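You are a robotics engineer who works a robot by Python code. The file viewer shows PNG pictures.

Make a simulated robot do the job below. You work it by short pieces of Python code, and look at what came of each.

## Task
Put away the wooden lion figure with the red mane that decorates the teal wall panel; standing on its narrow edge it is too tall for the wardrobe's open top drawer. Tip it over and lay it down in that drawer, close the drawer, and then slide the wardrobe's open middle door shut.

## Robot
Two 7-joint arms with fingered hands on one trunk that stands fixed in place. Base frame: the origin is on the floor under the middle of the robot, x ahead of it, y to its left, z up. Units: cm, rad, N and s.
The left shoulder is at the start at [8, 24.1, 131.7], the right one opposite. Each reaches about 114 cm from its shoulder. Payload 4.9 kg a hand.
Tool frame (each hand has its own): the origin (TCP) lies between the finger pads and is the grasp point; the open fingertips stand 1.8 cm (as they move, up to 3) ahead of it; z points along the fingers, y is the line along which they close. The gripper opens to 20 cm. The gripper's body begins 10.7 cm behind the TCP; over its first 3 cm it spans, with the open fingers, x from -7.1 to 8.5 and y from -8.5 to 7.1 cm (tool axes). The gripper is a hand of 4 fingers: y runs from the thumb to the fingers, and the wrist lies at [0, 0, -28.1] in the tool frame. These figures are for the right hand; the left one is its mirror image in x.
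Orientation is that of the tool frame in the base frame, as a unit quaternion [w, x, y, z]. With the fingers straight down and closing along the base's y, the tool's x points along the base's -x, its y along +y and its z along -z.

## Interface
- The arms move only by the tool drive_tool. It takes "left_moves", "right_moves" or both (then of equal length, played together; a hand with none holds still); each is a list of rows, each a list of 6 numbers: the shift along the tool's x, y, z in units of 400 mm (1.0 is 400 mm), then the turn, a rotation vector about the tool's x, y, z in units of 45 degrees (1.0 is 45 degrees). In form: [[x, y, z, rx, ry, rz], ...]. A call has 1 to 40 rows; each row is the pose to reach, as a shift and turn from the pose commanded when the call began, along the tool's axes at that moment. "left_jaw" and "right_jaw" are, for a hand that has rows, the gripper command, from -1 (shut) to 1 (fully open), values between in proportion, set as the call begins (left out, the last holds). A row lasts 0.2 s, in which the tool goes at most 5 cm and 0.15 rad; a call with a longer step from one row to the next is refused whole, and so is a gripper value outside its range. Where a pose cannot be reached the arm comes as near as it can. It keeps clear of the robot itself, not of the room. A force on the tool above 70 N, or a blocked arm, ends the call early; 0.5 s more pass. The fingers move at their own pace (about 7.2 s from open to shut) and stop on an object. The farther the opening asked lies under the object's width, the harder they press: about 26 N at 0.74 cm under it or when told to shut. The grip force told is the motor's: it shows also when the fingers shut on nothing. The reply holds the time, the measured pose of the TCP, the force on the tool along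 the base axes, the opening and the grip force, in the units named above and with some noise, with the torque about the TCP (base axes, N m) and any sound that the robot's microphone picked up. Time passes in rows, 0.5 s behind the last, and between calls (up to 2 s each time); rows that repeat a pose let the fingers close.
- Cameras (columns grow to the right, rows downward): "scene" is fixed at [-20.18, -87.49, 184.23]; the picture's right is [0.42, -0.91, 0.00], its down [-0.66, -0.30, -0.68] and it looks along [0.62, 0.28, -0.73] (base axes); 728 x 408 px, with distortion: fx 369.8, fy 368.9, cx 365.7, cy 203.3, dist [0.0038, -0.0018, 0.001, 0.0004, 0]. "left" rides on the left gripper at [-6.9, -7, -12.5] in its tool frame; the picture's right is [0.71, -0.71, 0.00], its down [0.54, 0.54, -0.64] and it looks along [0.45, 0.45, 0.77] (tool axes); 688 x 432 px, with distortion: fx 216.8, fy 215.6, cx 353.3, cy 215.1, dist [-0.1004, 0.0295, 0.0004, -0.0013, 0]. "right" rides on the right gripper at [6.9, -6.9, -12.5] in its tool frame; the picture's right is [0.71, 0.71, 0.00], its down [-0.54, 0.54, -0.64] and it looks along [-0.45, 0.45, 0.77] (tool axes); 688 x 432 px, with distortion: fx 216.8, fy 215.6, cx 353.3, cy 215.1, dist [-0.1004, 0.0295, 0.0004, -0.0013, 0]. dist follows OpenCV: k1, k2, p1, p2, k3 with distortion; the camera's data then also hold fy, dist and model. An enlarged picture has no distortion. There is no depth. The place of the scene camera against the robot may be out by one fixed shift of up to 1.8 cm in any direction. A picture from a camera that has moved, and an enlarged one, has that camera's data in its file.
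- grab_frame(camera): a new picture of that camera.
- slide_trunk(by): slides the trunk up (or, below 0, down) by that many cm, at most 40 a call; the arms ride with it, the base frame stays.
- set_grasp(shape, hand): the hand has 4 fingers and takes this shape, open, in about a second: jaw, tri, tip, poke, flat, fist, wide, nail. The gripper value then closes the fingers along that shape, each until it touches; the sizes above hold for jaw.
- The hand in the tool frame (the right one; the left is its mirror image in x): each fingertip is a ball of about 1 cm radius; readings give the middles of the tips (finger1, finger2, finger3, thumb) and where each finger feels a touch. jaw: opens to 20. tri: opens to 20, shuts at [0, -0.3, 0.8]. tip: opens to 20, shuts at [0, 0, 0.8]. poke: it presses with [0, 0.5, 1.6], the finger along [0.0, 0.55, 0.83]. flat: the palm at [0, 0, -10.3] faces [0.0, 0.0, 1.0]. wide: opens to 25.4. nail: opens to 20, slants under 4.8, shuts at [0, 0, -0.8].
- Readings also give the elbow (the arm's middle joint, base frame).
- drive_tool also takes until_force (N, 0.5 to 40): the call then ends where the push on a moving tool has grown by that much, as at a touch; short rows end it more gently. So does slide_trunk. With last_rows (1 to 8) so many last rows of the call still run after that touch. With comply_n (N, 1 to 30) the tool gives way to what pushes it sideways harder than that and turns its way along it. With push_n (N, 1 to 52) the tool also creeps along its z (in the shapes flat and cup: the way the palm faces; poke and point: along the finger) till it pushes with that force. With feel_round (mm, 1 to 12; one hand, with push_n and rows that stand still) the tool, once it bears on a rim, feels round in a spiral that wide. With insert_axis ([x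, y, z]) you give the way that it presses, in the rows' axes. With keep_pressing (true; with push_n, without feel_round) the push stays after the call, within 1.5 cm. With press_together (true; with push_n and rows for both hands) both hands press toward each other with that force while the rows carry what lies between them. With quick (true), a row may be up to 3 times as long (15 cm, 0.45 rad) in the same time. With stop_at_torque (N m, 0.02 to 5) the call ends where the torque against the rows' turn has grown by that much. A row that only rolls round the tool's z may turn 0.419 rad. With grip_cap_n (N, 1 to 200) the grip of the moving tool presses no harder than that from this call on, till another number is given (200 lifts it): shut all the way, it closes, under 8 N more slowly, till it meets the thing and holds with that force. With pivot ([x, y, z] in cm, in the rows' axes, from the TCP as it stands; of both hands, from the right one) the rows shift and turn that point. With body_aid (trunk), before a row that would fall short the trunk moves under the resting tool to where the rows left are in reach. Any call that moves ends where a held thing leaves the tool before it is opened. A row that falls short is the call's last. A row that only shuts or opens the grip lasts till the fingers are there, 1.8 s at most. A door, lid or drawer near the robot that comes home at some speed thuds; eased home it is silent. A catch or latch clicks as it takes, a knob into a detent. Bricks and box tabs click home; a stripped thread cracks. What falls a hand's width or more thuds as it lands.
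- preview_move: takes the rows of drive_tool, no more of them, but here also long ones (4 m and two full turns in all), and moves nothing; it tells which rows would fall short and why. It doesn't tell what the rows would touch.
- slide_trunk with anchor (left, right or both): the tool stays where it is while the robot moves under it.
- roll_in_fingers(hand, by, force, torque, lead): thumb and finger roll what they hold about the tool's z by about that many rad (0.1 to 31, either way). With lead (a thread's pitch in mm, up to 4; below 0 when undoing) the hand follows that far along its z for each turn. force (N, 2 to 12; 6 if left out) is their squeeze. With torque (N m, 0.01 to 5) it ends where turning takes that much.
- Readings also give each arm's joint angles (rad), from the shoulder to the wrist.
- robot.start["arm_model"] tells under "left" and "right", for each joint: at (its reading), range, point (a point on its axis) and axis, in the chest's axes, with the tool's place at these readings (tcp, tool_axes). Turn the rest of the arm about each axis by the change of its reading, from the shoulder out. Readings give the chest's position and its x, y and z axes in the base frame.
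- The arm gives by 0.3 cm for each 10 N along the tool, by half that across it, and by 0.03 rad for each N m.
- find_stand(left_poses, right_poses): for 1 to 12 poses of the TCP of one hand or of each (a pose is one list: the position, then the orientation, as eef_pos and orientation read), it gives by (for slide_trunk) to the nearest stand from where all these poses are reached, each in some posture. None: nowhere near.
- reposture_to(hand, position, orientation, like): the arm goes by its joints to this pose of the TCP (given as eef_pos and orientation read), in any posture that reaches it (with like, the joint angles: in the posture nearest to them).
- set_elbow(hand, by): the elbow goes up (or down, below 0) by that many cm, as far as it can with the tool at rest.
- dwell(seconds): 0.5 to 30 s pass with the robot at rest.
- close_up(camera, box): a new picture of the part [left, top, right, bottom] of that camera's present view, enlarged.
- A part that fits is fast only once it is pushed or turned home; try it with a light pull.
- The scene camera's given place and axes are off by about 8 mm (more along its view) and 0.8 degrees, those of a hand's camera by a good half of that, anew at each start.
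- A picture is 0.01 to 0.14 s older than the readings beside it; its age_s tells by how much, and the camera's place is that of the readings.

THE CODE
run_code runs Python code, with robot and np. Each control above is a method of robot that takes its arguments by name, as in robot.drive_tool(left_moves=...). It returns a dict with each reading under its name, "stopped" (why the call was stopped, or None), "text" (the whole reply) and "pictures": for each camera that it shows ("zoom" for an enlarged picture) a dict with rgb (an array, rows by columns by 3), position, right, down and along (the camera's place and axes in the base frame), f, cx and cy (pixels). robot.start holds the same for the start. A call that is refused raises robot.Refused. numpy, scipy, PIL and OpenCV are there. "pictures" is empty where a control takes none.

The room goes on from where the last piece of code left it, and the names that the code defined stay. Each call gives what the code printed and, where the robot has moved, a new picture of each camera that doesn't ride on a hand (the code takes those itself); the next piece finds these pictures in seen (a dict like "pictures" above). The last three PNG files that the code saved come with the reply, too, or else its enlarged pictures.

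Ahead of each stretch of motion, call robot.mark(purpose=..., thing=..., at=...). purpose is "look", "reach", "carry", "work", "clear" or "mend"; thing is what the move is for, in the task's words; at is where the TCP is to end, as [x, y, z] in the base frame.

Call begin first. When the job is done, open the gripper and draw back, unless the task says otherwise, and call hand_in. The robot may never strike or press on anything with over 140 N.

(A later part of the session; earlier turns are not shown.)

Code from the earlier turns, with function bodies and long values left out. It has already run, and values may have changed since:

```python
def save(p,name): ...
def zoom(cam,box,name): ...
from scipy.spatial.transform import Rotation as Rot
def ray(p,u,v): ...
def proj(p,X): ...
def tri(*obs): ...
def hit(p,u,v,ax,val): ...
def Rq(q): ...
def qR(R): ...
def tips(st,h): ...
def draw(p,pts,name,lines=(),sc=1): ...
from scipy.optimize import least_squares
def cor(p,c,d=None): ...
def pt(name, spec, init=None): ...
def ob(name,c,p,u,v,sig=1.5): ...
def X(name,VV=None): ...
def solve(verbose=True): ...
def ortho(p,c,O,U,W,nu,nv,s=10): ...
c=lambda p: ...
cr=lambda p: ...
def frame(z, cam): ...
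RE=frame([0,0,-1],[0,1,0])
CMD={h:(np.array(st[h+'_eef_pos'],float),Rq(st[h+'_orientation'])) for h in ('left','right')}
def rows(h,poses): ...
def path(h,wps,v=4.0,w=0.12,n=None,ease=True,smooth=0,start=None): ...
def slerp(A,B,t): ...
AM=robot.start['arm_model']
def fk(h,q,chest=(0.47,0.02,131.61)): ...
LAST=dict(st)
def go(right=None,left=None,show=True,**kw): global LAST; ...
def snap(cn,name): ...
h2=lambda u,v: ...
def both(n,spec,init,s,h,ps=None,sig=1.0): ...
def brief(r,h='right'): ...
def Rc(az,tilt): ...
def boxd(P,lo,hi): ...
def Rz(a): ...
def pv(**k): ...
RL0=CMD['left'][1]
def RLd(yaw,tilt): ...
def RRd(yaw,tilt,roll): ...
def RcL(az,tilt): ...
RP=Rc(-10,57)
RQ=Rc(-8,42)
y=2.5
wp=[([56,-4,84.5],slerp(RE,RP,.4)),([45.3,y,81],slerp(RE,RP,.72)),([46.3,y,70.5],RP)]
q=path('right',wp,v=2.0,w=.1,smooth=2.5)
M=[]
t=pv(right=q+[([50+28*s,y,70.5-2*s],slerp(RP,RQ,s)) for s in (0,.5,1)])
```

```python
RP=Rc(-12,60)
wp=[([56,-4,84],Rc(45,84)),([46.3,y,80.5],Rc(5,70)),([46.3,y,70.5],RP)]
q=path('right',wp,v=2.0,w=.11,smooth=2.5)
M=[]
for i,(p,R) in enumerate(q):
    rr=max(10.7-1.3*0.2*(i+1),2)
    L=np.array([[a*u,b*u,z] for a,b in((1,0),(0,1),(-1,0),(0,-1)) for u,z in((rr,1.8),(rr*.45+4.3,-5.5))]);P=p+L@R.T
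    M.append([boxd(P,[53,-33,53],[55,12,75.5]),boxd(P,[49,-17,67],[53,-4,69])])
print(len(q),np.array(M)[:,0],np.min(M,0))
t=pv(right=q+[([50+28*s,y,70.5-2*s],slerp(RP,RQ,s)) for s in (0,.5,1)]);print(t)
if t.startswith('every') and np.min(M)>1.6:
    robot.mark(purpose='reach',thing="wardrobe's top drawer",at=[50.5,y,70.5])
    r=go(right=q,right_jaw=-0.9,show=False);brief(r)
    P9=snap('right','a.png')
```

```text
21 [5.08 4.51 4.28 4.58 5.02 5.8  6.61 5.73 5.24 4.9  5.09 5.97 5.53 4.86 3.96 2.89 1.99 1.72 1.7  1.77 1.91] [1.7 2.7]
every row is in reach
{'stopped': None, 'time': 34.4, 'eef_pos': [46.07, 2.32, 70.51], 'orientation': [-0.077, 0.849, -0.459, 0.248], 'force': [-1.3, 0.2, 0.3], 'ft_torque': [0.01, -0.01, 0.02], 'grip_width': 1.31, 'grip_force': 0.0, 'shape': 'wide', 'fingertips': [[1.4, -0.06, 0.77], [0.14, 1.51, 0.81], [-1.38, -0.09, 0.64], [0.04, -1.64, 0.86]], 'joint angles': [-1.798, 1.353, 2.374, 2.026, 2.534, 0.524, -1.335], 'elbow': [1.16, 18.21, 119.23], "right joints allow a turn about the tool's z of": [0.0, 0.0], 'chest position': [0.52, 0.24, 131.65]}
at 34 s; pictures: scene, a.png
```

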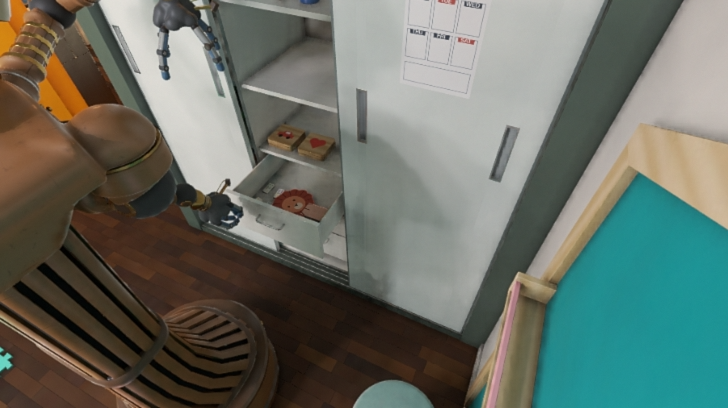

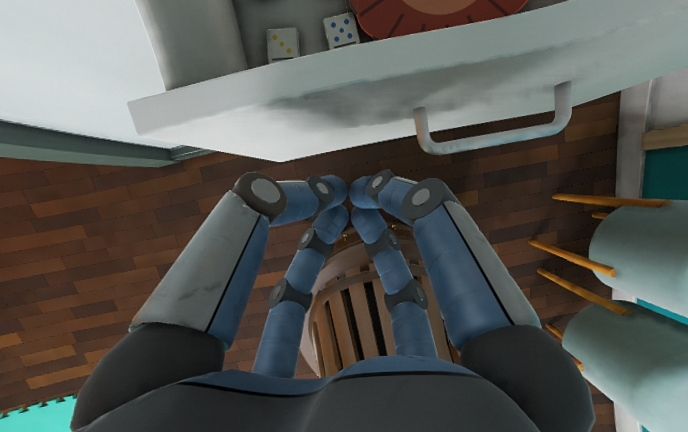

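```python
steps=[.5,.9,1,.9,.7,.6,.6,.8,1.1]+[1.4]*11+[1.1,.8,.5]
xs=46.3+np.cumsum(steps)
q=[(np.array([x,y,np.interp(x,[46.3,52,72],[70.5,69,69])]),slerp(RP,RQ,np.interp(x,[46.3,51,71],[0,.2,1]))) for x in xs]
t=pv(right=q+[([79,y,69],RQ)]);print(xs[-1],t)
if t.startswith('every'):
    robot.mark(purpose='work',thing="wardrobe's top drawer",at=[77,y,69])
    r=go(right=q,show=False);brief(r)
    P10=snap('right','a.png');Zs10=zoom('scene',[200,110,400,280],'b.png')
```

```text
71.19999999999999 every row is in reach
{'stopped': None, 'time': 39.4, 'eef_pos': [71.11, 2.41, 69.09], 'orientation': [-0.132, 0.817, -0.409, 0.384], 'force': [-2.0, -0.9, -1.3], 'ft_torque': [-0.04, 0.01, -0.03], 'grip_width': 1.29, 'grip_force': 0.1, 'shape': 'wide', 'fingertips': [[1.61, 0.0, 0.79], [0.08, 1.55, 0.83], [-1.59, 0.0, 0.8], [-0.03, -1.66, 0.79]], 'touch': [None, None, None, [0.6, -1.85, 2.03]], 'joint angles': [-1.511, 1.026, 2.047, 1.553, 2.55, 0.349, -1.257], 'elbow': [13.94, 12.98, 106.7], "right joints allow a turn about the tool's z of": [4.712, -2.967], 'chest position': [0.39, 0.3, 131.64]}
b.png 2.40 times; it has an f, cx and cy of its own (409, 728, 3) 886.8 521.5 224.4
at 39 s; pictures: scene, a.png, b.png
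```

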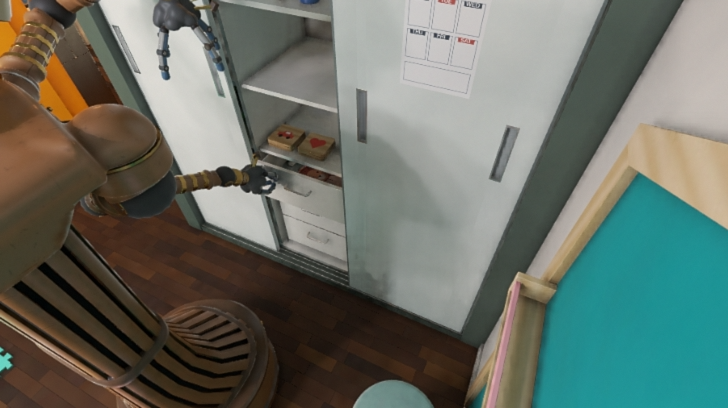

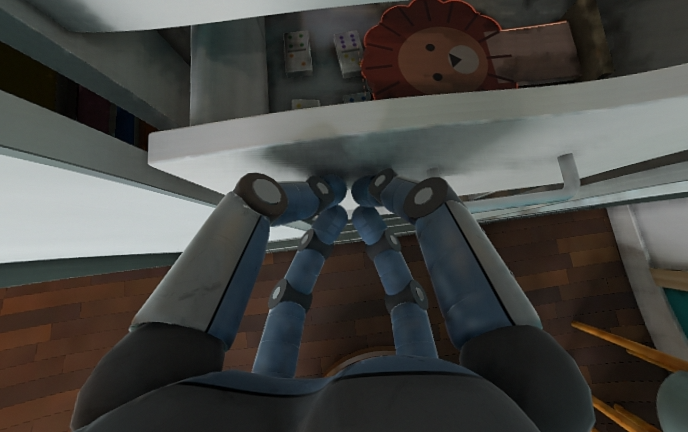

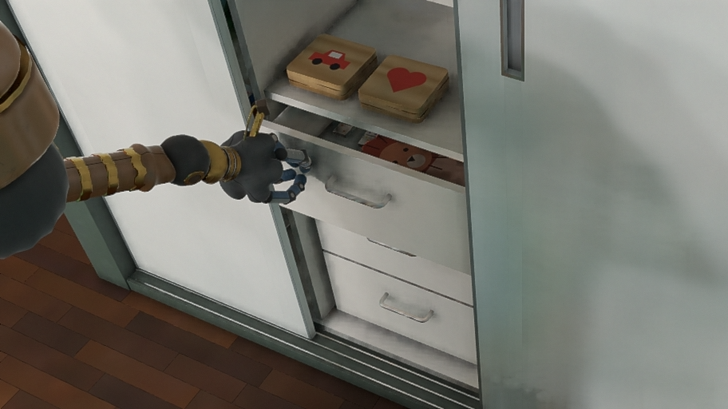

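```python
print('lower front',hit(c(Zs10),387,293,1,-4.3),hit(c(Zs10),432,311,1,-16.25),hit(c(Zs10),322,252,1,11.7),'top now',hit(c(Zs10),389,197,1,-16.25))
q=path('right',[([81,y,69],RQ)],v=.45,ease=False);print(pv(right=q))
r=go(right=q,until_force=9,show=False);brief(r)
P11=snap('right','a.png');Zs11=zoom('scene',[200,110,400,280],'b.png')
```

```text
lower front [82.97 -4.3  22.78] [ 82.92 -16.25  22.57] [82.25 11.7  30.29] top now [ 73.77 -16.25  67.82]
every row is in reach
{'stopped': "stopped in row 22 (right hand): the force on the tool changed by as much as was asked; the commanded pose now lies on the row's line, as far along as the tool got", 'time': 44.3, 'eef_pos': [79.81, 2.62, 68.94], 'orientation': [-0.133, 0.817, -0.404, 0.389], 'force': [-5.6, -0.3, -3.1], 'ft_torque': [-0.13, -0.24, 0.1], 'grip_width': 1.29, 'grip_force': 0.0, 'shape': 'wide', 'fingertips': [[1.61, 0.0, 0.79], [0.08, 1.55, 0.83], [-1.59, 0.0, 0.8], [-0.03, -1.66, 0.79]], 'touch': [None, None, None, [0.71, -6.62, -5.0]], 'joint angles': [-1.274, 1.047, 1.967, 1.321, 2.426, 0.281, -1.246], 'elbow': [22.68, 11.02, 108.05], "right joints allow a turn about the tool's z of": [4.887, -2.793], 'chest position': [0.61, 0.42, 131.56], 'stopped in row 22 (right hand)': "the force on the tool changed by as much as was asked; the commanded pose now lies on the row's line, as far along as the tool got"}
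b.png 2.40 times; it has an f, cx and cy of its own (409, 728, 3) 886.8 521.5 224.4
at 44 s; pictures: scene, a.png, b.png
```

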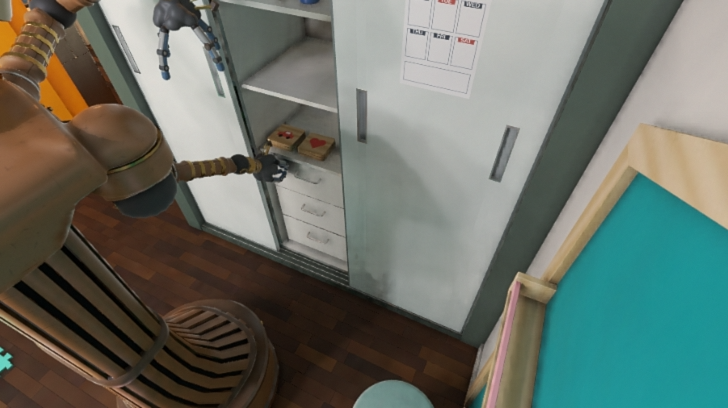

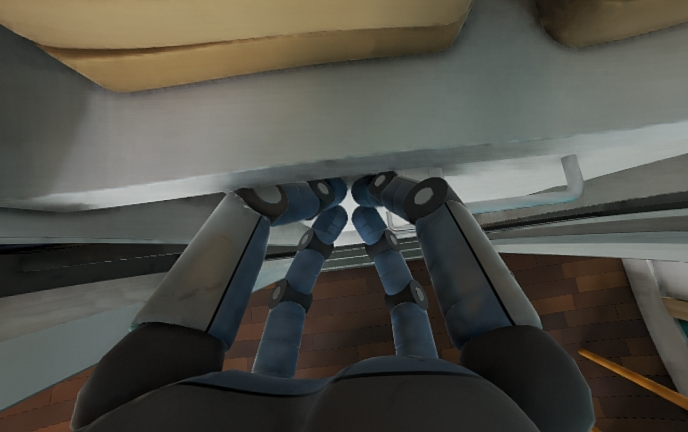

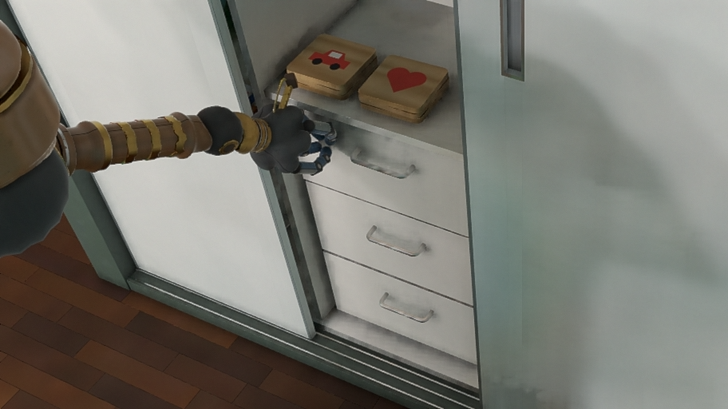

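```python
print('touch',np.array(LAST['right_eef_pos'])+Rq(LAST['right_orientation'])@np.array(LAST['right_touch'][3]))
Zs12=zoom('scene',[270,165,360,255],'a.png')
ortho(Zs12,'scene',[82.7,15,80],[0,-1,0],[0,0,-1],50,65,s=14).save('b.png')
```

```text
touch [80.04  6.79 76.14]
a.png 4.53 times; it has an f, cx and cy of its own (409, 728, 3) 1674.4 593.6 173.9
at 44 s; pictures: a.png, b.png
```

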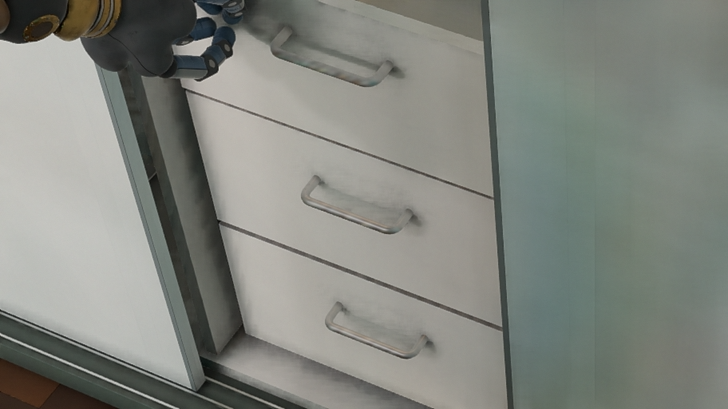

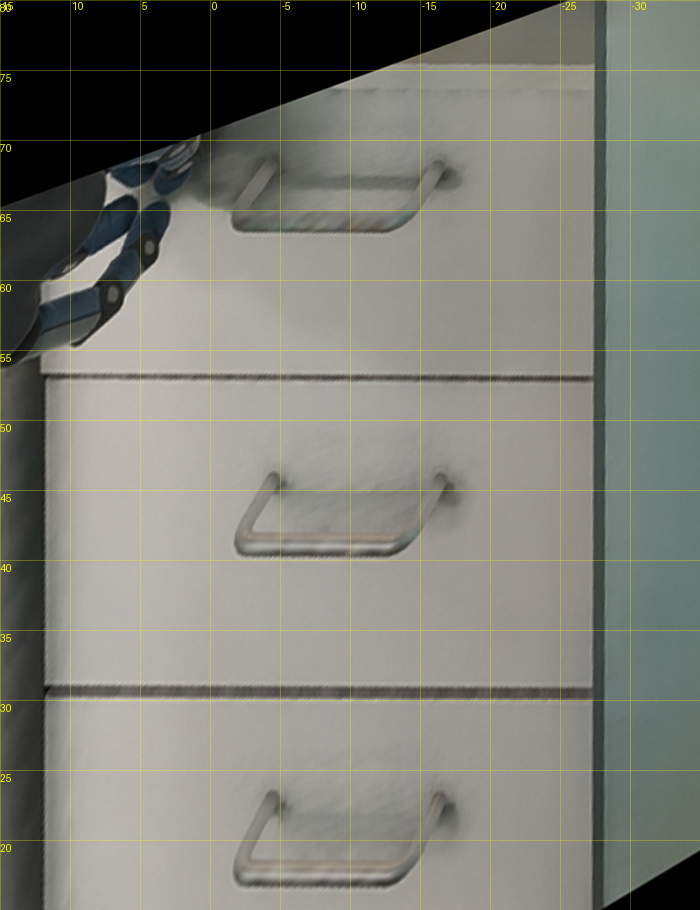

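```python
robot.mark(purpose='work',thing="wardrobe's top drawer",at=[80.3,y,66.3])
q=[(np.array([x,y,z]),RQ) for x,z in [(79.5,68.6),(79.4,68.1),(79.4,67.6),(79.4,67.1),(79.45,66.65),(79.7,66.35),(80.0,66.3),(80.25,66.3),(80.5,66.3),(80.75,66.3),(81,66.3),(81.25,66.3),(81.5,66.3)]]
r=go(right=q,until_force=7,show=False);brief(r)
Zs13=zoom('scene',[270,165,360,255],'a.png')
ortho(Zs13,'scene',[82.7,15,80],[0,-1,0],[0,0,-1],50,65,s=14).save('b.png')
```

```text
{'stopped': "stopped in row 12 (right hand): the force on the tool changed by as much as was asked; the commanded pose now lies on the row's line, as far along as the tool got", 'time': 47.2, 'eef_pos': [80.49, 2.5, 66.39], 'orientation': [-0.13, 0.819, -0.408, 0.383], 'force': [-6.4, -2.1, -0.1], 'ft_torque': [0.02, 0.0, -0.01], 'grip_width': 1.29, 'grip_force': 0.0, 'shape': 'wide', 'fingertips': [[1.62, -0.04, 0.83], [0.08, 1.55, 0.83], [-1.59, 0.0, 0.8], [-0.04, -1.39, 0.76]], 'touch': [None, None, None, [0.54, -1.5, 1.92]], 'joint angles': [-1.204, 1.061, 2.016, 1.23, 2.405, 0.216, -1.285], 'elbow': [25.18, 10.03, 108.63], "right joints allow a turn about the tool's z of": [4.887, -2.793], 'chest position': [0.57, 0.39, 131.6], 'heard': 'thud', 'stopped in row 12 (right hand)': "the force on the tool changed by as much as was asked; the commanded pose now lies on the row's line, as far along as the tool got"}
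a.png 4.53 times; it has an f, cx and cy of its own (409, 728, 3) 1674.4 593.6 173.9
at 47 s; pictures: scene, a.png, b.png
```

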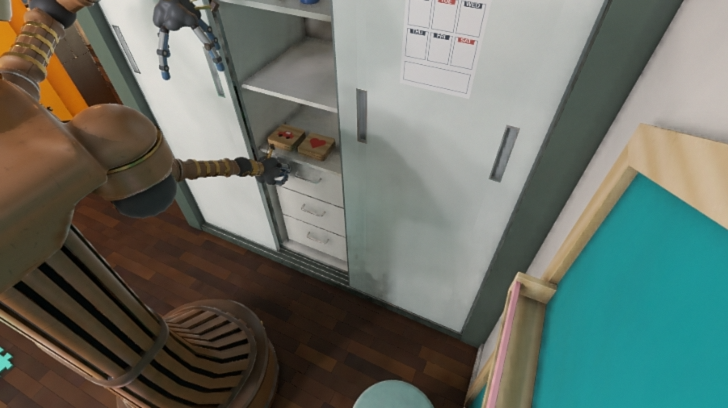

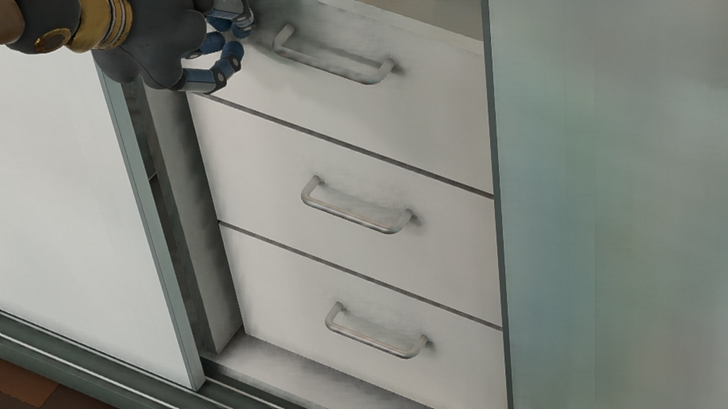

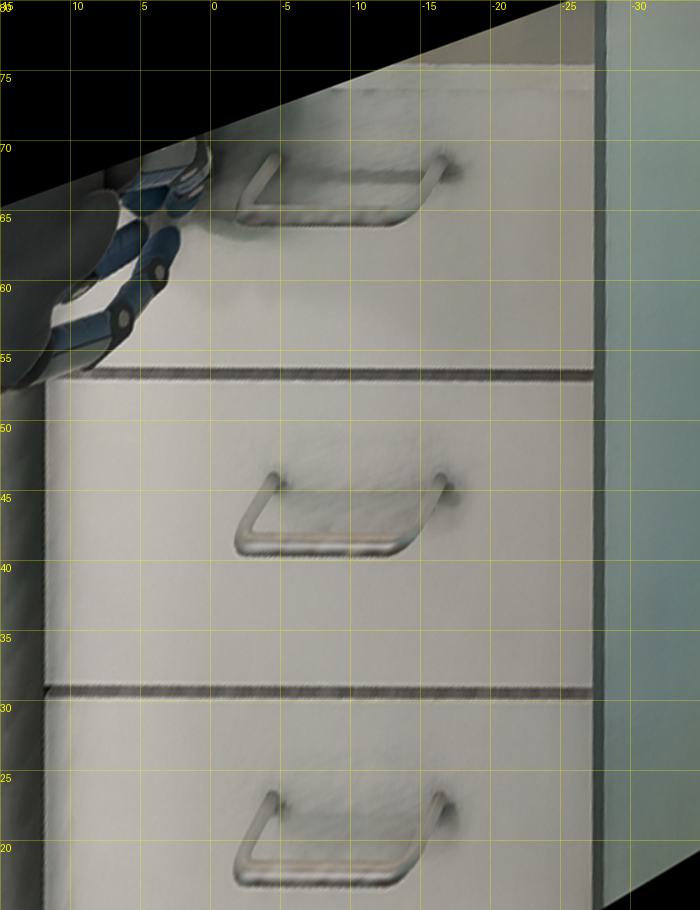

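```python
def pad(a,b,lead=0):
    b=[CMD['left']]*lead+b
    n=max(len(a),len(b));return a+[a[-1]]*(n-len(a)),b+[b[-1]]*(n-len(b))
RL=RLd(-15,0)
for end,Re in (([52,-42,55],Rc(-25,50)),([52,-42,55],Rc(-10,42)),([48,-48,52],Rc(-40,55)),([55,-35,58],Rc(-8,42))):
    qr=path('right',[([66,1,66],RQ),([59,-14,62],slerp(RQ,Re,.4)),(end,Re)],v=3.8,smooth=2)
    ql=path('left',[([59,-15,126],slerp(RL0,RL,.5)),([63,-38,121],slerp(RL0,RL,.95)),([66,-44,119],RL)],smooth=2)
    a,b=pad(qr,ql+[([70,yy,119],RL) for yy in (-44,-35,-25,-15,-5,5,10)],3)
    print(end,len(qr),len(ql),pv(right=a,left=b))
```

```text
[52, -42, 55] 19 17 left hand would fall short: row 25, 26, 27 (row 25: joint 2, 5 at its end (1 is at the shoulder); short by 9.2 cm and 0.017 rad; another posture of the arm reaches the la | right hand would fall short: row 19, 20 (row 19: joint 5 at its end (1 is at the shoulder); short by 0.9 cm and 0.0 rad; another posture of the arm reaches the last pose;
[52, -42, 55] 19 17 left hand would fall short: row 25, 26, 27 (row 25: joint 2, 5 at its end (1 is at the shoulder); short by 9.2 cm and 0.017 rad; another posture of the arm reaches the la
[48, -48, 52] 21 17 left hand would fall short: row 25, 26, 27 (row 25: joint 2, 5 at its end (1 is at the shoulder); short by 9.2 cm and 0.017 rad; another posture of the arm reaches the la | right hand would fall short: row 20, 21, 22, 23, 24 (row 20: joint 5 at its end (1 is at the shoulder); short by 1.3 cm and 0.017 rad; another posture of the arm reaches 
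[55, -35, 58] 17 17 left hand would fall short: row 25, 26, 27 (row 25: joint 2, 5 at its end (1 is at the shoulder); short by 9.2 cm and 0.017 rad; another posture of the arm reaches the la
at 47 s; pictures: scene
```

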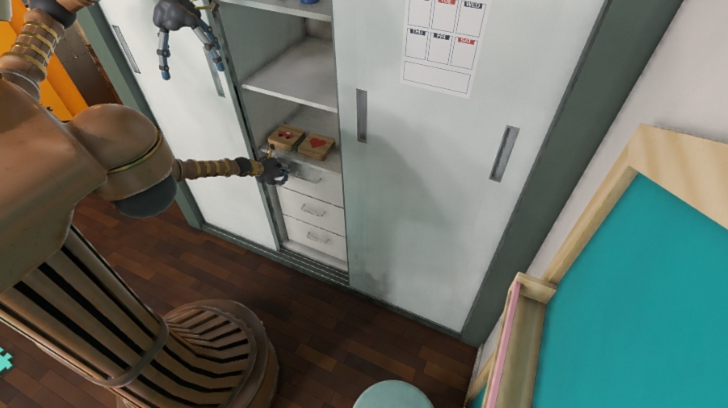

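```python
qr=path('right',[([66,1,66],RQ),([59,-14,62],RQ),([55,-35,58],RQ)],v=3.8,smooth=2)
for yaw,yaw1,tilt,z,first in ((-15,-15,0,111,.5),(-15,-30,0,111,.5),(-15,-25,15,111,.5),(-15,-25,25,111,.5),(-15,-25,25,118,.5),(-15,-15,30,112,.5),(-15,-25,-10,120,.9),(-15,-25,0,118,.9)):
    RL=RLd(yaw,tilt)
    ql=path('left',[([60,-15,z+7],slerp(RL0,RL,first)),([63,-38,z+2],slerp(RL0,RL,.97)),([66,-44,z],RL)],smooth=2)
    a,b=pad(qr,ql+[([70,yy,z],RLd(np.interp(yy,[-44,10],[yaw,yaw1]),tilt)) for yy in np.linspace(-44,10,12)],3)
    print(yaw,yaw1,tilt,z,first,len(ql)+3,pv(right=a,left=b))
def ik(h,p,R,q0,chest=(0.47,0.02,131.61)):
    lo,hi=np.array(AM[h]['range']).T
    def f(q):
        P,Q,_=fk(h,q,chest);return np.concatenate([P-p,30*Rot.from_matrix(R.T@Q).as_rotvec(),.05*(q-q0)])
    s=least_squares(f,np.clip(q0,lo+.01,hi-.01),bounds=(lo,hi));return s.x,np.linalg.norm(s.fun[:6])
rng=np.random.default_rng(0)
for yy in (-44,9):
    S=[]
    for k in range(14):
        lo,hi=np.array(AM['left']['range']).T
        qq,e=ik('left',np.array([70,yy,114.]),RLd(-15,0),rng.uniform(lo,hi)*.8)
        if e<.3: S.append(qq)
    for qq in sorted(S,key=lambda q:q[2]): print(yy,qq,fk('left',qq)[2][3])
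```

```text
-15 -15 0 111 0.5 20 left hand would fall short: row 27, 28, 29, 30, 31, 32 (row 27: joint 3, 5 at its end (1 is at the shoulder); short by 5.0 cm and 0.017 rad; the last pose is in reach wit
-15 -30 0 111 0.5 20 left hand would fall short: row 25, 26, 27, 28, 29, 30, 31, 32 (row 25: joint 3, 5 at its end (1 is at the shoulder); short by 2.5 cm and 0.035 rad; another posture of th
-15 -25 15 111 0.5 20 left hand would fall short: row 28, 29, 30, 31, 32 (row 28: joint 2, 5 at its end (1 is at the shoulder); short by 5.0 cm and 0.017 rad; another posture of the arm reache
-15 -25 25 111 0.5 20 left hand would fall short: row 29, 30, 31, 32 (row 29: joint 5 at its end (1 is at the shoulder); short by 1.6 cm and 0.0 rad; another posture of the arm reaches the las
-15 -25 25 118 0.5 19 every row is in reach
-15 -15 30 112 0.5 20 every row is in reach
-15 -25 -10 120 0.9 26 left hand would fall short: row 31, 32, 33, 34, 35, 36, 37, 38 (row 31: joint 3, 5 at its end (1 is at the shoulder); short by 3.8 cm and 0.017 rad; another posture of th
-15 -25 0 118 0.9 25 left hand would fall short: row 32, 33, 34, 35, 36, 37 (row 32: joint 2, 3, 5 at its end (1 is at the shoulder); short by 5.1 cm and 0.035 rad; another posture of the arm
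-44 [ 1.55 -0.89 -2.15  1.35  1.53  0.42 -0.75] [ 10.55 -12.21 105.39]
-44 [ 1.43 -1.15 -1.72  1.35  0.74  0.15 -0.3 ] [  6.32 -17.13 114.  ]
-44 [-0.38  1.33 -1.66  1.35 -0.23 -1.5  -3.  ] [ 46.53   4.06 120.61]
-44 [-0.38  1.33 -1.66  1.35 -0.23 -1.5  -3.  ] [ 46.53   4.06 120.61]
-44 [-0.59  0.81 -0.8   1.35 -0.84 -1.19  2.76] [ 34.88   2.46 103.01]
-44 [-0.75  0.73 -0.5   1.35 -0.97 -1.08  2.66] [ 30.46   0.57 100.76]
-44 [-1.26  0.7   0.35  1.35  1.86  0.74 -0.68] [ 18.89  -5.88 100.09]
-44 [-1.56  0.86  0.92  1.35 -1.56 -0.46  2.39] [ 11.43 -11.43 104.44]
-44 [-1.64  0.95  1.1   1.35 -1.71 -0.35  2.41] [  9.17 -13.53 107.2 ]
-44 [-1.71  1.32  1.65  1.35 -0.78  0.15  1.02] [  5.78 -19.25 120.22]
9 [ 1.15  0.75 -1.76  2.38  2.76  0.95 -0.57] [23.86 49.6  98.25]
9 [ 1.16  0.04 -1.4   2.38  0.03 -0.81  1.58] [12.54 24.61 86.96]
9 [ 1.55 -0.72 -1.39  2.38  0.42 -1.01  0.57] [11.24 -4.97 97.6 ]
9 [ 0.79  0.01 -1.02  2.38  0.05 -0.81  1.55] [12.3  23.58 86.94]
9 [-0.05  0.01 -0.17  2.38  0.05 -0.81  1.53] [12.22 23.21 86.93]
9 [-1.1   0.01  0.88  2.38  0.06 -0.81  1.52] [12.14 22.86 86.93]
9 [-1.19  0.01  0.97  2.38  0.06 -0.81  1.52] [12.12 22.79 86.94]
9 [-1.55  0.9   1.81  2.38 -2.68  1.09 -2.77] [ 12.8  -10.09 102.97]
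9 [-1.35  1.42  2.01  2.38  0.46 -1.37 -0.19] [ 21.31 -17.92 123.36]
at 47 s; pictures: scene
```

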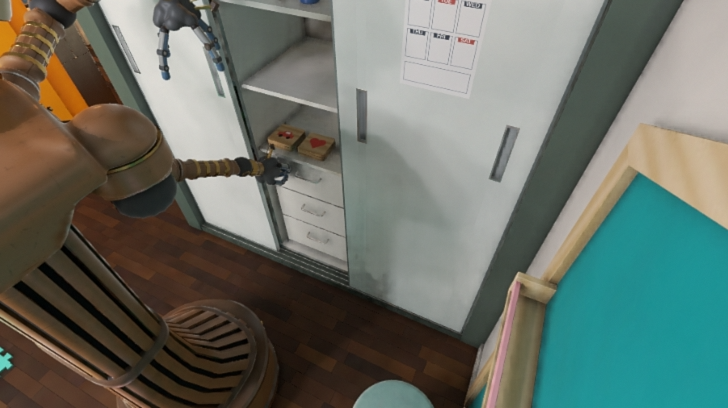

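```python
robot.mark(purpose='clear',thing="wardrobe's top drawer",at=[55,-35,58])
print(pv(right=qr))
r=go(right=qr,right_jaw=0.55,show=False);brief(r)
robot.mark(purpose='reach',thing="wardrobe's middle door",at=[70,-43.7,120])
r=robot.set_grasp(shape='poke',hand='left');brief(r,'left');LAST=r;ST12=r
P12=snap('left','a.png');Zs14=zoom('scene',[125,0,245,90],'b.png');Zs15=zoom('scene',[200,110,400,280],'c.png')
```

```text
every row is in reach
{'stopped': None, 'time': 54.2, 'eef_pos': [55.12, -34.79, 57.99], 'orientation': [-0.128, 0.817, -0.412, 0.382], 'force': [0.1, 0.1, 1.2], 'ft_torque': [0.01, 0.03, -0.01], 'grip_width': 19.74, 'grip_force': 0.1, 'shape': 'wide', 'fingertips': [[10.79, 0.01, 0.78], [0.0, 10.8, 0.84], [-10.94, -0.03, 0.77], [0.05, -10.92, 0.84]], 'joint angles': [-1.354, -0.761, 0.644, 1.765, 2.695, 0.735, 0.592], 'elbow': [4.42, -52.65, 96.78], "right joints allow a turn about the tool's z of": [2.967, -4.189], 'chest position': [0.35, -0.06, 131.68]}
{'stopped': None, 'time': 55.8, 'eef_pos': [58.01, 9.15, 130.49], 'orientation': [-0.002, 0.0, 1.0, 0.0], 'force': [-0.3, 0.1, 1.0], 'ft_torque': [0.0, -0.02, -0.04], 'grip_width': 0.01, 'grip_force': 0.0, 'shape': 'poke', 'fingertips': [[-3.3, 0.06, -3.68], [0.03, 3.26, -3.63], [3.26, -0.06, -3.6], [-0.06, 0.33, 0.58]], 'joint angles': [0.616, 1.805, -1.134, 1.852, -1.208, 1.908, -0.222], 'elbow': [45.26, 45.84, 143.72], 'chest position': [0.35, -0.06, 131.68]}
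b.png 4.52 times; it has an f, cx and cy of its own (409, 728, 3) 1672.9 1181.7 922.8
c.png 2.40 times; it has an f, cx and cy of its own (409, 728, 3) 886.8 521.5 224.4
at 56 s; pictures: scene, a.png, b.png, c.png
```

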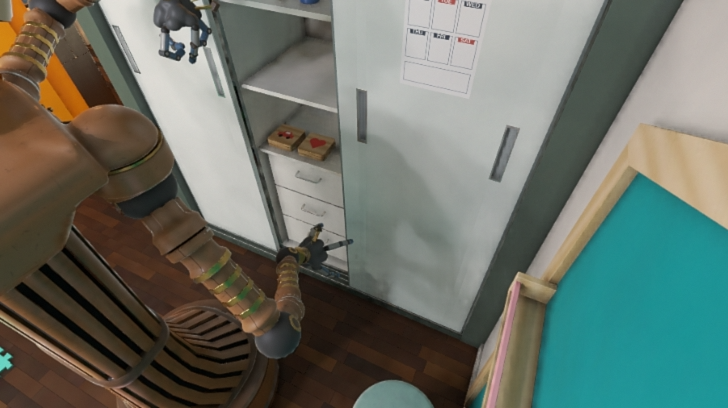

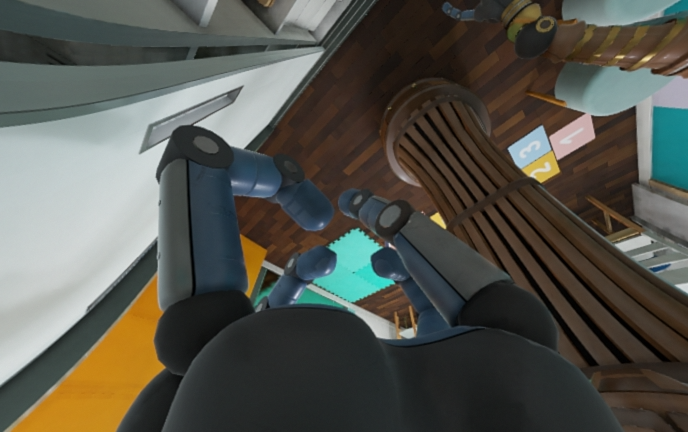

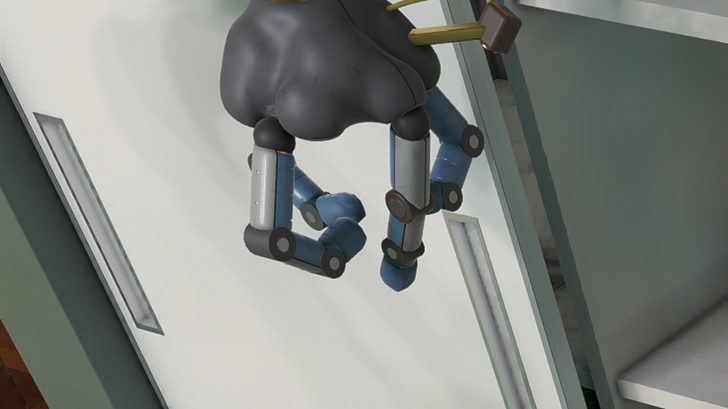

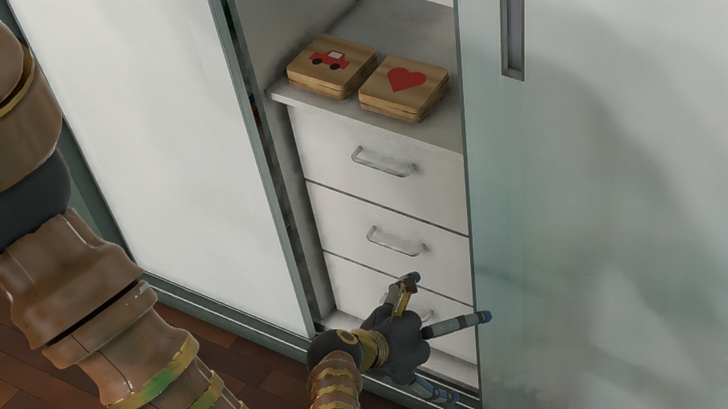

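```python
for u,v in [(283,245),(333,263),(349,236)]: print('f3',hit(c(Zs14),u,v,1,9.15-1)-np.array(ST12['left_eef_pos']))
CMD['left']=(np.array(ST12['left_eef_pos']),Rq(ST12['left_orientation']))
for dz in (0,8,15,22):
  for yaw,yaw1,tilt in ((-10,-10,8),(-12,-12,13),(-5,-5,13)):
    z=122+dz;RL=RLd(yaw,tilt)
    ql=path('left',[([60,-15,(z+130)/2],slerp(RL0,RL,.5)),([63,-38,z],slerp(RL0,RL,.97)),([66,-44,z],RL)],smooth=2)
    print(dz,yaw,yaw1,tilt,len(ql),pv(left=ql+[([70,yy,z],RLd(np.interp(yy,[-44,10],[yaw,yaw1]),tilt)) for yy in np.linspace(-44,11,12)]+[([66,11,z],RLd(yaw1,tilt))]))
```

```text
f3 [-8.52 -1.    5.53]
f3 [-5.48 -1.    3.04]
f3 [-3.54 -1.    4.04]
0 -10 -10 8 16 left hand would fall short: row 26, 27, 28, 29 (row 26: joint 2, 5 at its end (1 is at the shoulder); short by 2.5 cm and 0.017 rad; the last pose is in reach with the tr
0 -12 -12 13 16 left hand would fall short: row 27, 28, 29 (row 27: joint 2, 5 at its end (1 is at the shoulder); short by 4.7 cm and 0.0 rad; the last pose is in reach with the trunk mo
0 -5 -5 13 16 left hand would fall short: row 28, 29 (row 28: joint 2, 5 at its end (1 is at the shoulder); short by 1.8 cm and 0.0 rad; another posture of the arm reaches the last pos
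8 -10 -10 8 16 left hand would fall short: row 28, 29 (row 28: joint 2, 5 at its end (1 is at the shoulder); short by 5.3 cm and 0.0 rad; the last pose is in reach with the trunk moved 
8 -12 -12 13 16 left hand would fall short: row 29 (row 29: joint 4 at its end (1 is at the shoulder); short by 0.4 cm and 0.0 rad; the last pose is in reach with the trunk moved by -5.0
8 -5 -5 13 16 every row is in reach
15 -10 -10 8 16 every row is in reach
15 -12 -12 13 16 every row is in reach
15 -5 -5 13 16 every row is in reach
22 -10 -10 8 17 every row is in reach
22 -12 -12 13 17 every row is in reach
22 -5 -5 13 17 every row is in reach
at 56 s; pictures: scene
```

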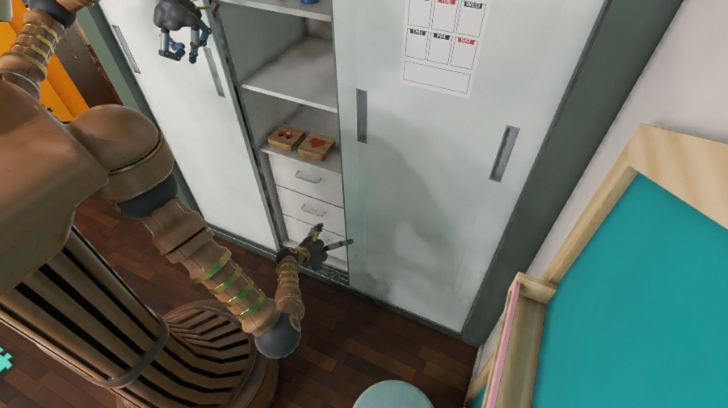

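```python
robot.mark(purpose='reach',thing="wardrobe's middle door",at=[69.9,-43.9,120.5])
r=robot.slide_trunk(by=-17);LAST=r;brief(r,'left');print(r['right_eef_pos'],r['right_force'])
for h in ('left','right'): CMD[h]=(np.array(r[h+'_eef_pos']),Rq(r[h+'_orientation']))
RL=RLd(-11,8);z=120.5
ql=path('left',[([59,-15,117],slerp(RL0,RL,.5)),([62,-38,z],slerp(RL0,RL,.97)),([66.5,-43.9,z],RL)],smooth=2)
t=pv(left=ql+[([70,yy,z],RL) for yy in np.linspace(-44,12,12)]+[([66,10,z],RL)]);print(t)
print('max cam x',max((p+R@np.array([-6.9,-7,-12.5]))[0] for p,R in ql))
if t.startswith('every') and not r['stopped']:
    r=go(left=ql,show=False);brief(r,'left');ST13=r
    P13=snap('left','a.png');draw(P13,[],'a.png',sc=2);Zs16=zoom('scene',[290,70,410,150],'b.png');draw(c(Zs16),tips(r,'left'),'b.png',sc=1.5)
```

```text
{'stopped': None, 'time': 58.4, 'eef_pos': [58.09, 9.18, 113.72], 'orientation': [-0.002, 0.0, 1.0, 0.0], 'force': [-0.6, 0.3, 0.3], 'ft_torque': [0.01, -0.02, -0.02], 'grip_width': 0.01, 'grip_force': 0.0, 'shape': 'poke', 'fingertips': [[-3.4, -0.02, -3.93], [-0.01, 3.35, -3.92], [3.43, 0.01, -3.92], [-0.04, 0.07, 0.84]], 'joint angles': [0.616, 1.805, -1.134, 1.848, -1.208, 1.909, -0.223], 'elbow': [45.28, 46.11, 126.92], 'chest position': [0.3, -0.12, 114.67]}
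[55.02, -34.89, 41.03] [-0.7, 0.0, 0.3]
every row is in reach
max cam x 64.57748838935599
{'stopped': None, 'time': 62.6, 'eef_pos': [66.24, -43.67, 120.29], 'orientation': [0.654, 0.075, 0.75, -0.063], 'force': [-0.6, -0.2, -0.2], 'ft_torque': [0.01, -0.02, 0.03], 'grip_width': 0.01, 'grip_force': 0.0, 'shape': 'poke', 'fingertips': [[-3.4, -0.02, -3.93], [-0.01, 3.35, -3.92], [3.43, 0.01, -3.92], [-0.04, 0.07, 0.84]], 'joint angles': [-0.44, 1.957, -1.827, 1.45, -2.585, 1.58, 0.192], 'elbow': [44.4, 2.56, 130.38], "left joints allow a turn about the tool's z of": [3.316, -2.967], 'chest position': [0.3, -0.41, 114.63]}
b.png 5.09 times; it has an f, cx and cy of its own (409, 728, 3) 1883.3 443.9 680.8
at 63 s; pictures: scene, a.png, b.png
```

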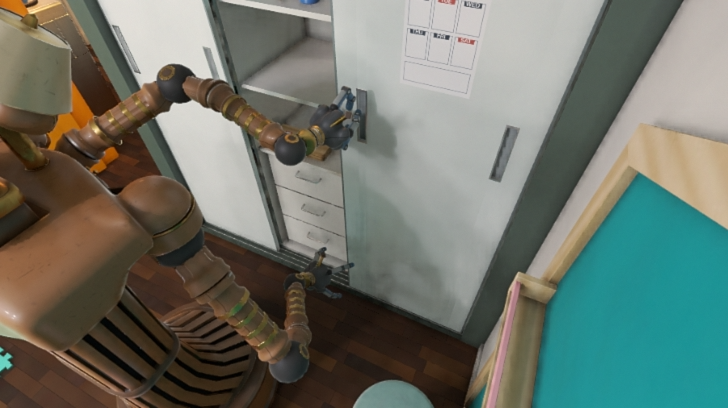

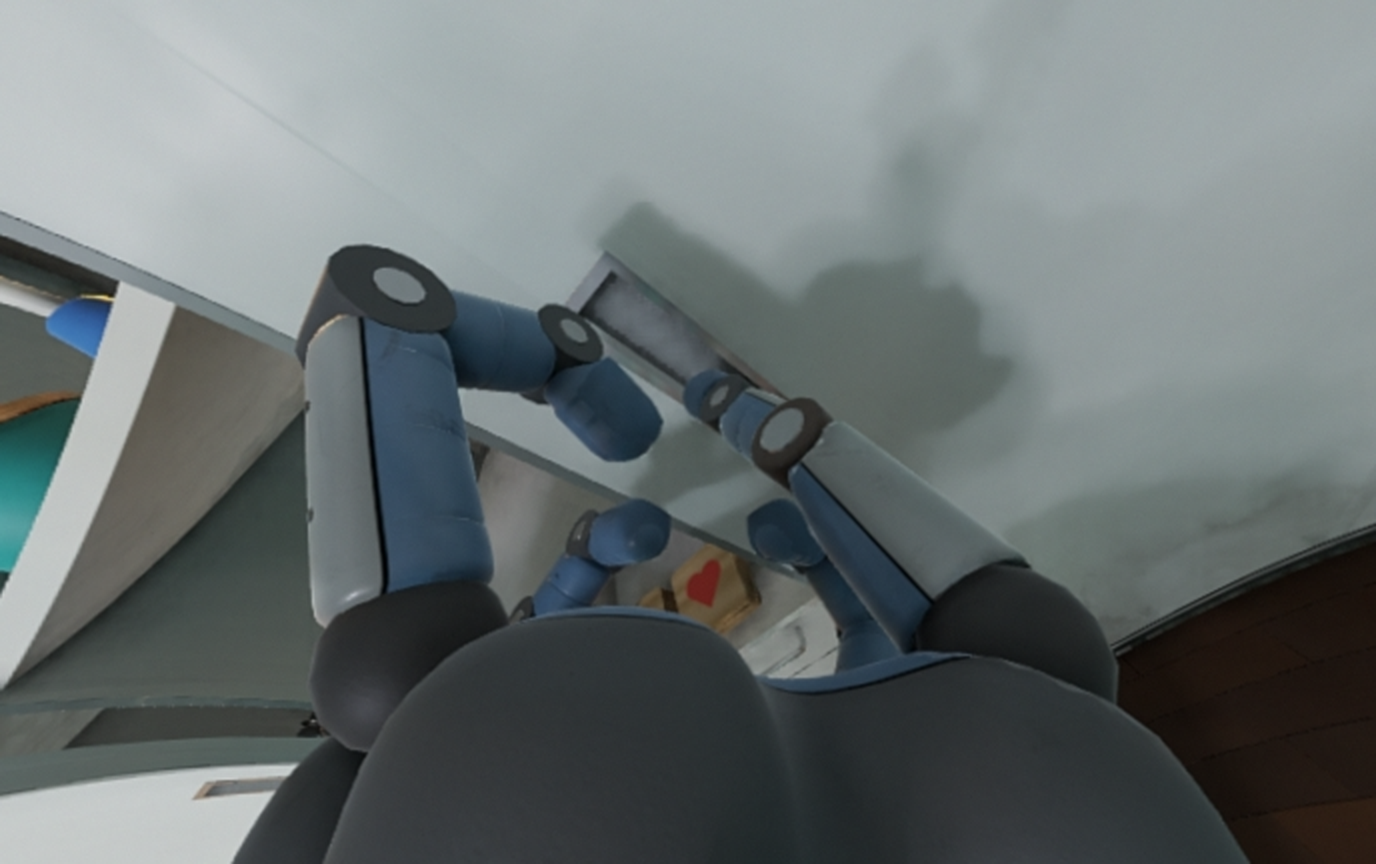

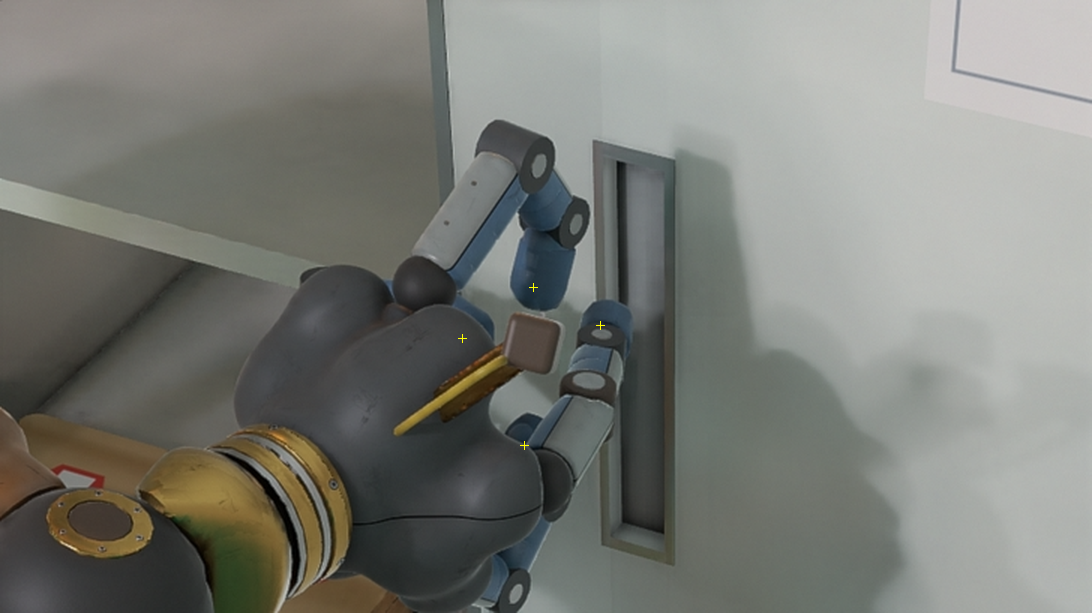

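```python
cl=lambda p:cor(p,'left')
h15=lambda u,v:((u+.5)/1.5-.5,(v+.5)/1.5-.5)
print('outer TR',tri((c(Zs16),*h15(675,160)),(cl(P13),*h2(606,251))))
print('inner TR',tri((c(Zs16),*h15(664,171)),(cl(P13),*h2(610,270))))
print('inner TL',tri((c(Zs16),*h15(604,158)),(cl(P13),*h2(580,312))))
print('tip',tri((c(Zs16),*h15(608,320)),(cl(P13),*h2(707,394))),tips(ST13,'left')[3],proj(cl(P13),tips(ST13,'left')[3])*2+.5)
H13=zoom('left',[270,110,420,240],'a.png');draw(cl(H13),tips(ST13,'left'),'a.png',sc=1.5)
```

```text
outer TR (array([ 70.75, -45.49, 125.95]), array([0.16, 0.16]))
inner TR (array([ 70.67, -45.04, 125.41]), array([0.15, 0.15]))
inner TL (array([ 70.52, -42.75, 125.41]), array([0.4, 0.4]))
tip (array([ 65.62, -44.84, 121.53]), array([0.08, 0.08])) [ 67.08 -43.76 120.22] [[701.38 409.76]]
a.png 3.21 times; it has an f, cx and cy of its own (433, 688, 3) 695.4 371.6 351.6
at 63 s; pictures: a.png
```

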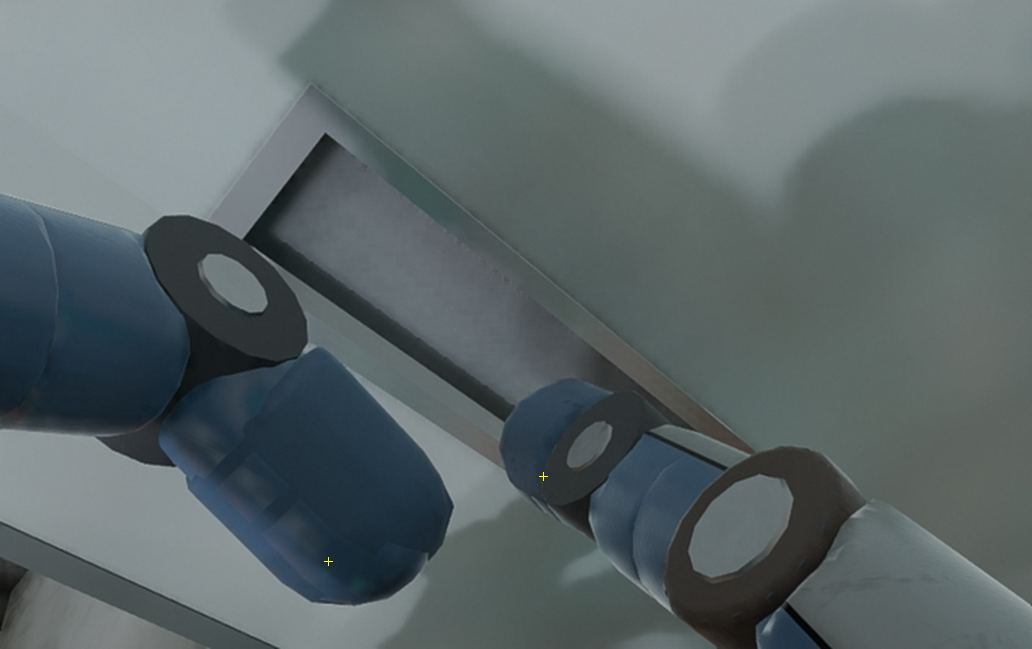

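```python
q=[(np.array([x,-43.8,120.5]),RL) for x in [67,67.5,68,68.4,68.7,69,69.3,69.55,69.8,70,70.2,70.4,70.6,70.8]]
r=go(left=q,until_force=3,show=False);brief(r,'left')
print(tips(r,'left'))
def touches(r,h):
    return [None if t is None else np.array(r[h+'_eef_pos'])+Rq(r[h+'_orientation'])@np.array(t) for t in r.get(h+'_touch',[])]
print(touches(r,'left'))
H14=zoom('left',[230,80,470,280],'a.png');Zs17=zoom('scene',[290,70,410,150],'b.png')
```

```text
{'stopped': "stopped in row 14 (left hand): the force on the tool changed by as much as was asked; the commanded pose now lies on the row's line, as far along as the tool got", 'time': 66.0, 'eef_pos': [69.96, -43.67, 120.22], 'orientation': [0.654, 0.074, 0.75, -0.062], 'force': [-1.6, -0.5, 0.5], 'ft_torque': [-0.01, -0.01, 0.01], 'grip_width': 0.01, 'grip_force': 0.0, 'shape': 'poke', 'fingertips': [[-3.4, -0.02, -3.93], [-0.01, 3.35, -3.92], [3.43, 0.01, -3.92], [0.0, 0.08, 0.85]], 'touch': [None, None, None, [-0.64, -0.11, 1.88]], 'joint angles': [-0.424, 1.941, -1.838, 1.381, -2.599, 1.501, 0.164], 'elbow': [44.65, 3.25, 129.92], "left joints allow a turn about the tool's z of": [3.316, -2.967], 'chest position': [0.28, -0.4, 114.63], 'stopped in row 14 (left hand)': "the force on the tool changed by as much as was asked; the commanded pose now lies on the row's line, as far along as the tool got"}
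[[ 66.59 -43.05 124.12]
 [ 66.79 -39.64 120.78]
 [ 65.69 -42.81 117.36]
 [ 70.8  -43.75 120.1 ]]
[None, None, None, array([ 71.85, -44.15, 120.6 ])]
a.png 2.04 times; it has an f, cx and cy of its own (433, 688, 3) 441.6 350.4 295.1
b.png 5.09 times; it has an f, cx and cy of its own (409, 728, 3) 1883.3 443.9 680.8
at 66 s; pictures: scene, a.png, b.png
```

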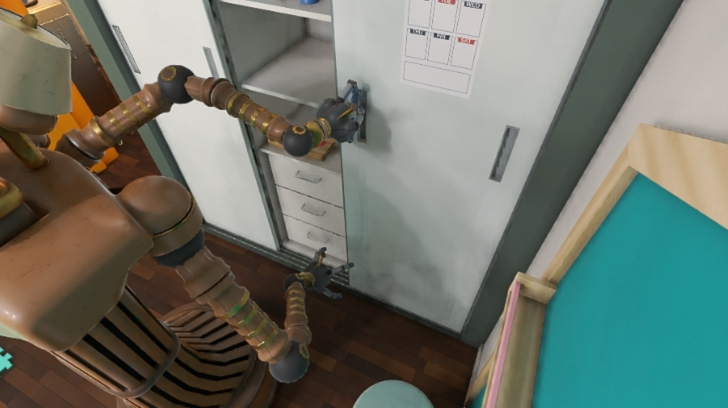

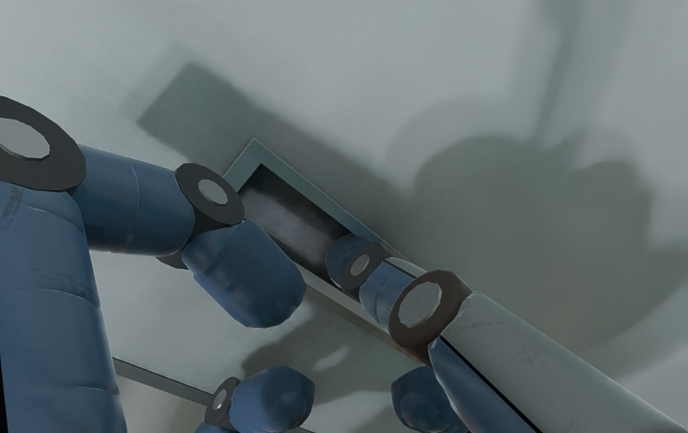

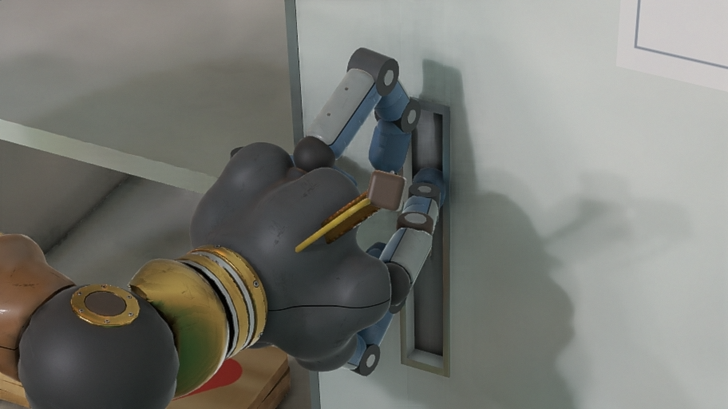

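```python
robot.mark(purpose='work',thing="wardrobe's middle door",at=[69.9,9,120.3])
steps=[.3,.4,.6,.8,1.0,1.2,1.4]+[1.6]*22+[1.4,1.1,.8,.5,.3]
ys=-43.67+np.cumsum(steps);print(ys[-1])
q=[(np.array([69.9,yy,120.3]),RL) for yy in ys]
t=pv(left=q+[([69.9,13,120.3],RL)]);print(t)
if t.startswith('every'):
    r=go(left=q,show=False);brief(r,'left');print(tips(r,'left')[3],touches(r,'left'))
    P15=snap('left','a.png');Zs18=zoom('scene',[170,190,370,300],'b.png')
```

```text
1.3300000000000125
every row is in reach
{'stopped': None, 'time': 73.2, 'eef_pos': [69.98, 1.09, 120.27], 'orientation': [0.651, 0.074, 0.753, -0.065], 'force': [1.3, -5.3, 1.4], 'ft_torque': [0.01, -0.02, -0.05], 'grip_width': 0.01, 'grip_force': 0.1, 'shape': 'poke', 'fingertips': [[-3.4, -0.02, -3.93], [-0.01, 3.35, -3.92], [3.43, 0.01, -3.92], [-0.01, -0.02, 0.77]], 'touch': [None, None, None, [-0.02, 0.81, 0.73]], 'joint angles': [0.693, 1.89, -1.445, 2.382, -2.705, 1.47, 0.134], 'elbow': [43.26, 47.65, 128.98], "left joints allow a turn about the tool's z of": [0.524, -3.316], 'chest position': [0.36, -0.15, 114.59]}
[ 70.72   0.92 120.17] [None, None, None, array([ 70.85,   1.74, 120.18])]
b.png 3.64 times; it has an f, cx and cy of its own (409, 728, 3) 1346.7 712.3 52.4
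at 73 s; pictures: scene, a.png, b.png
```

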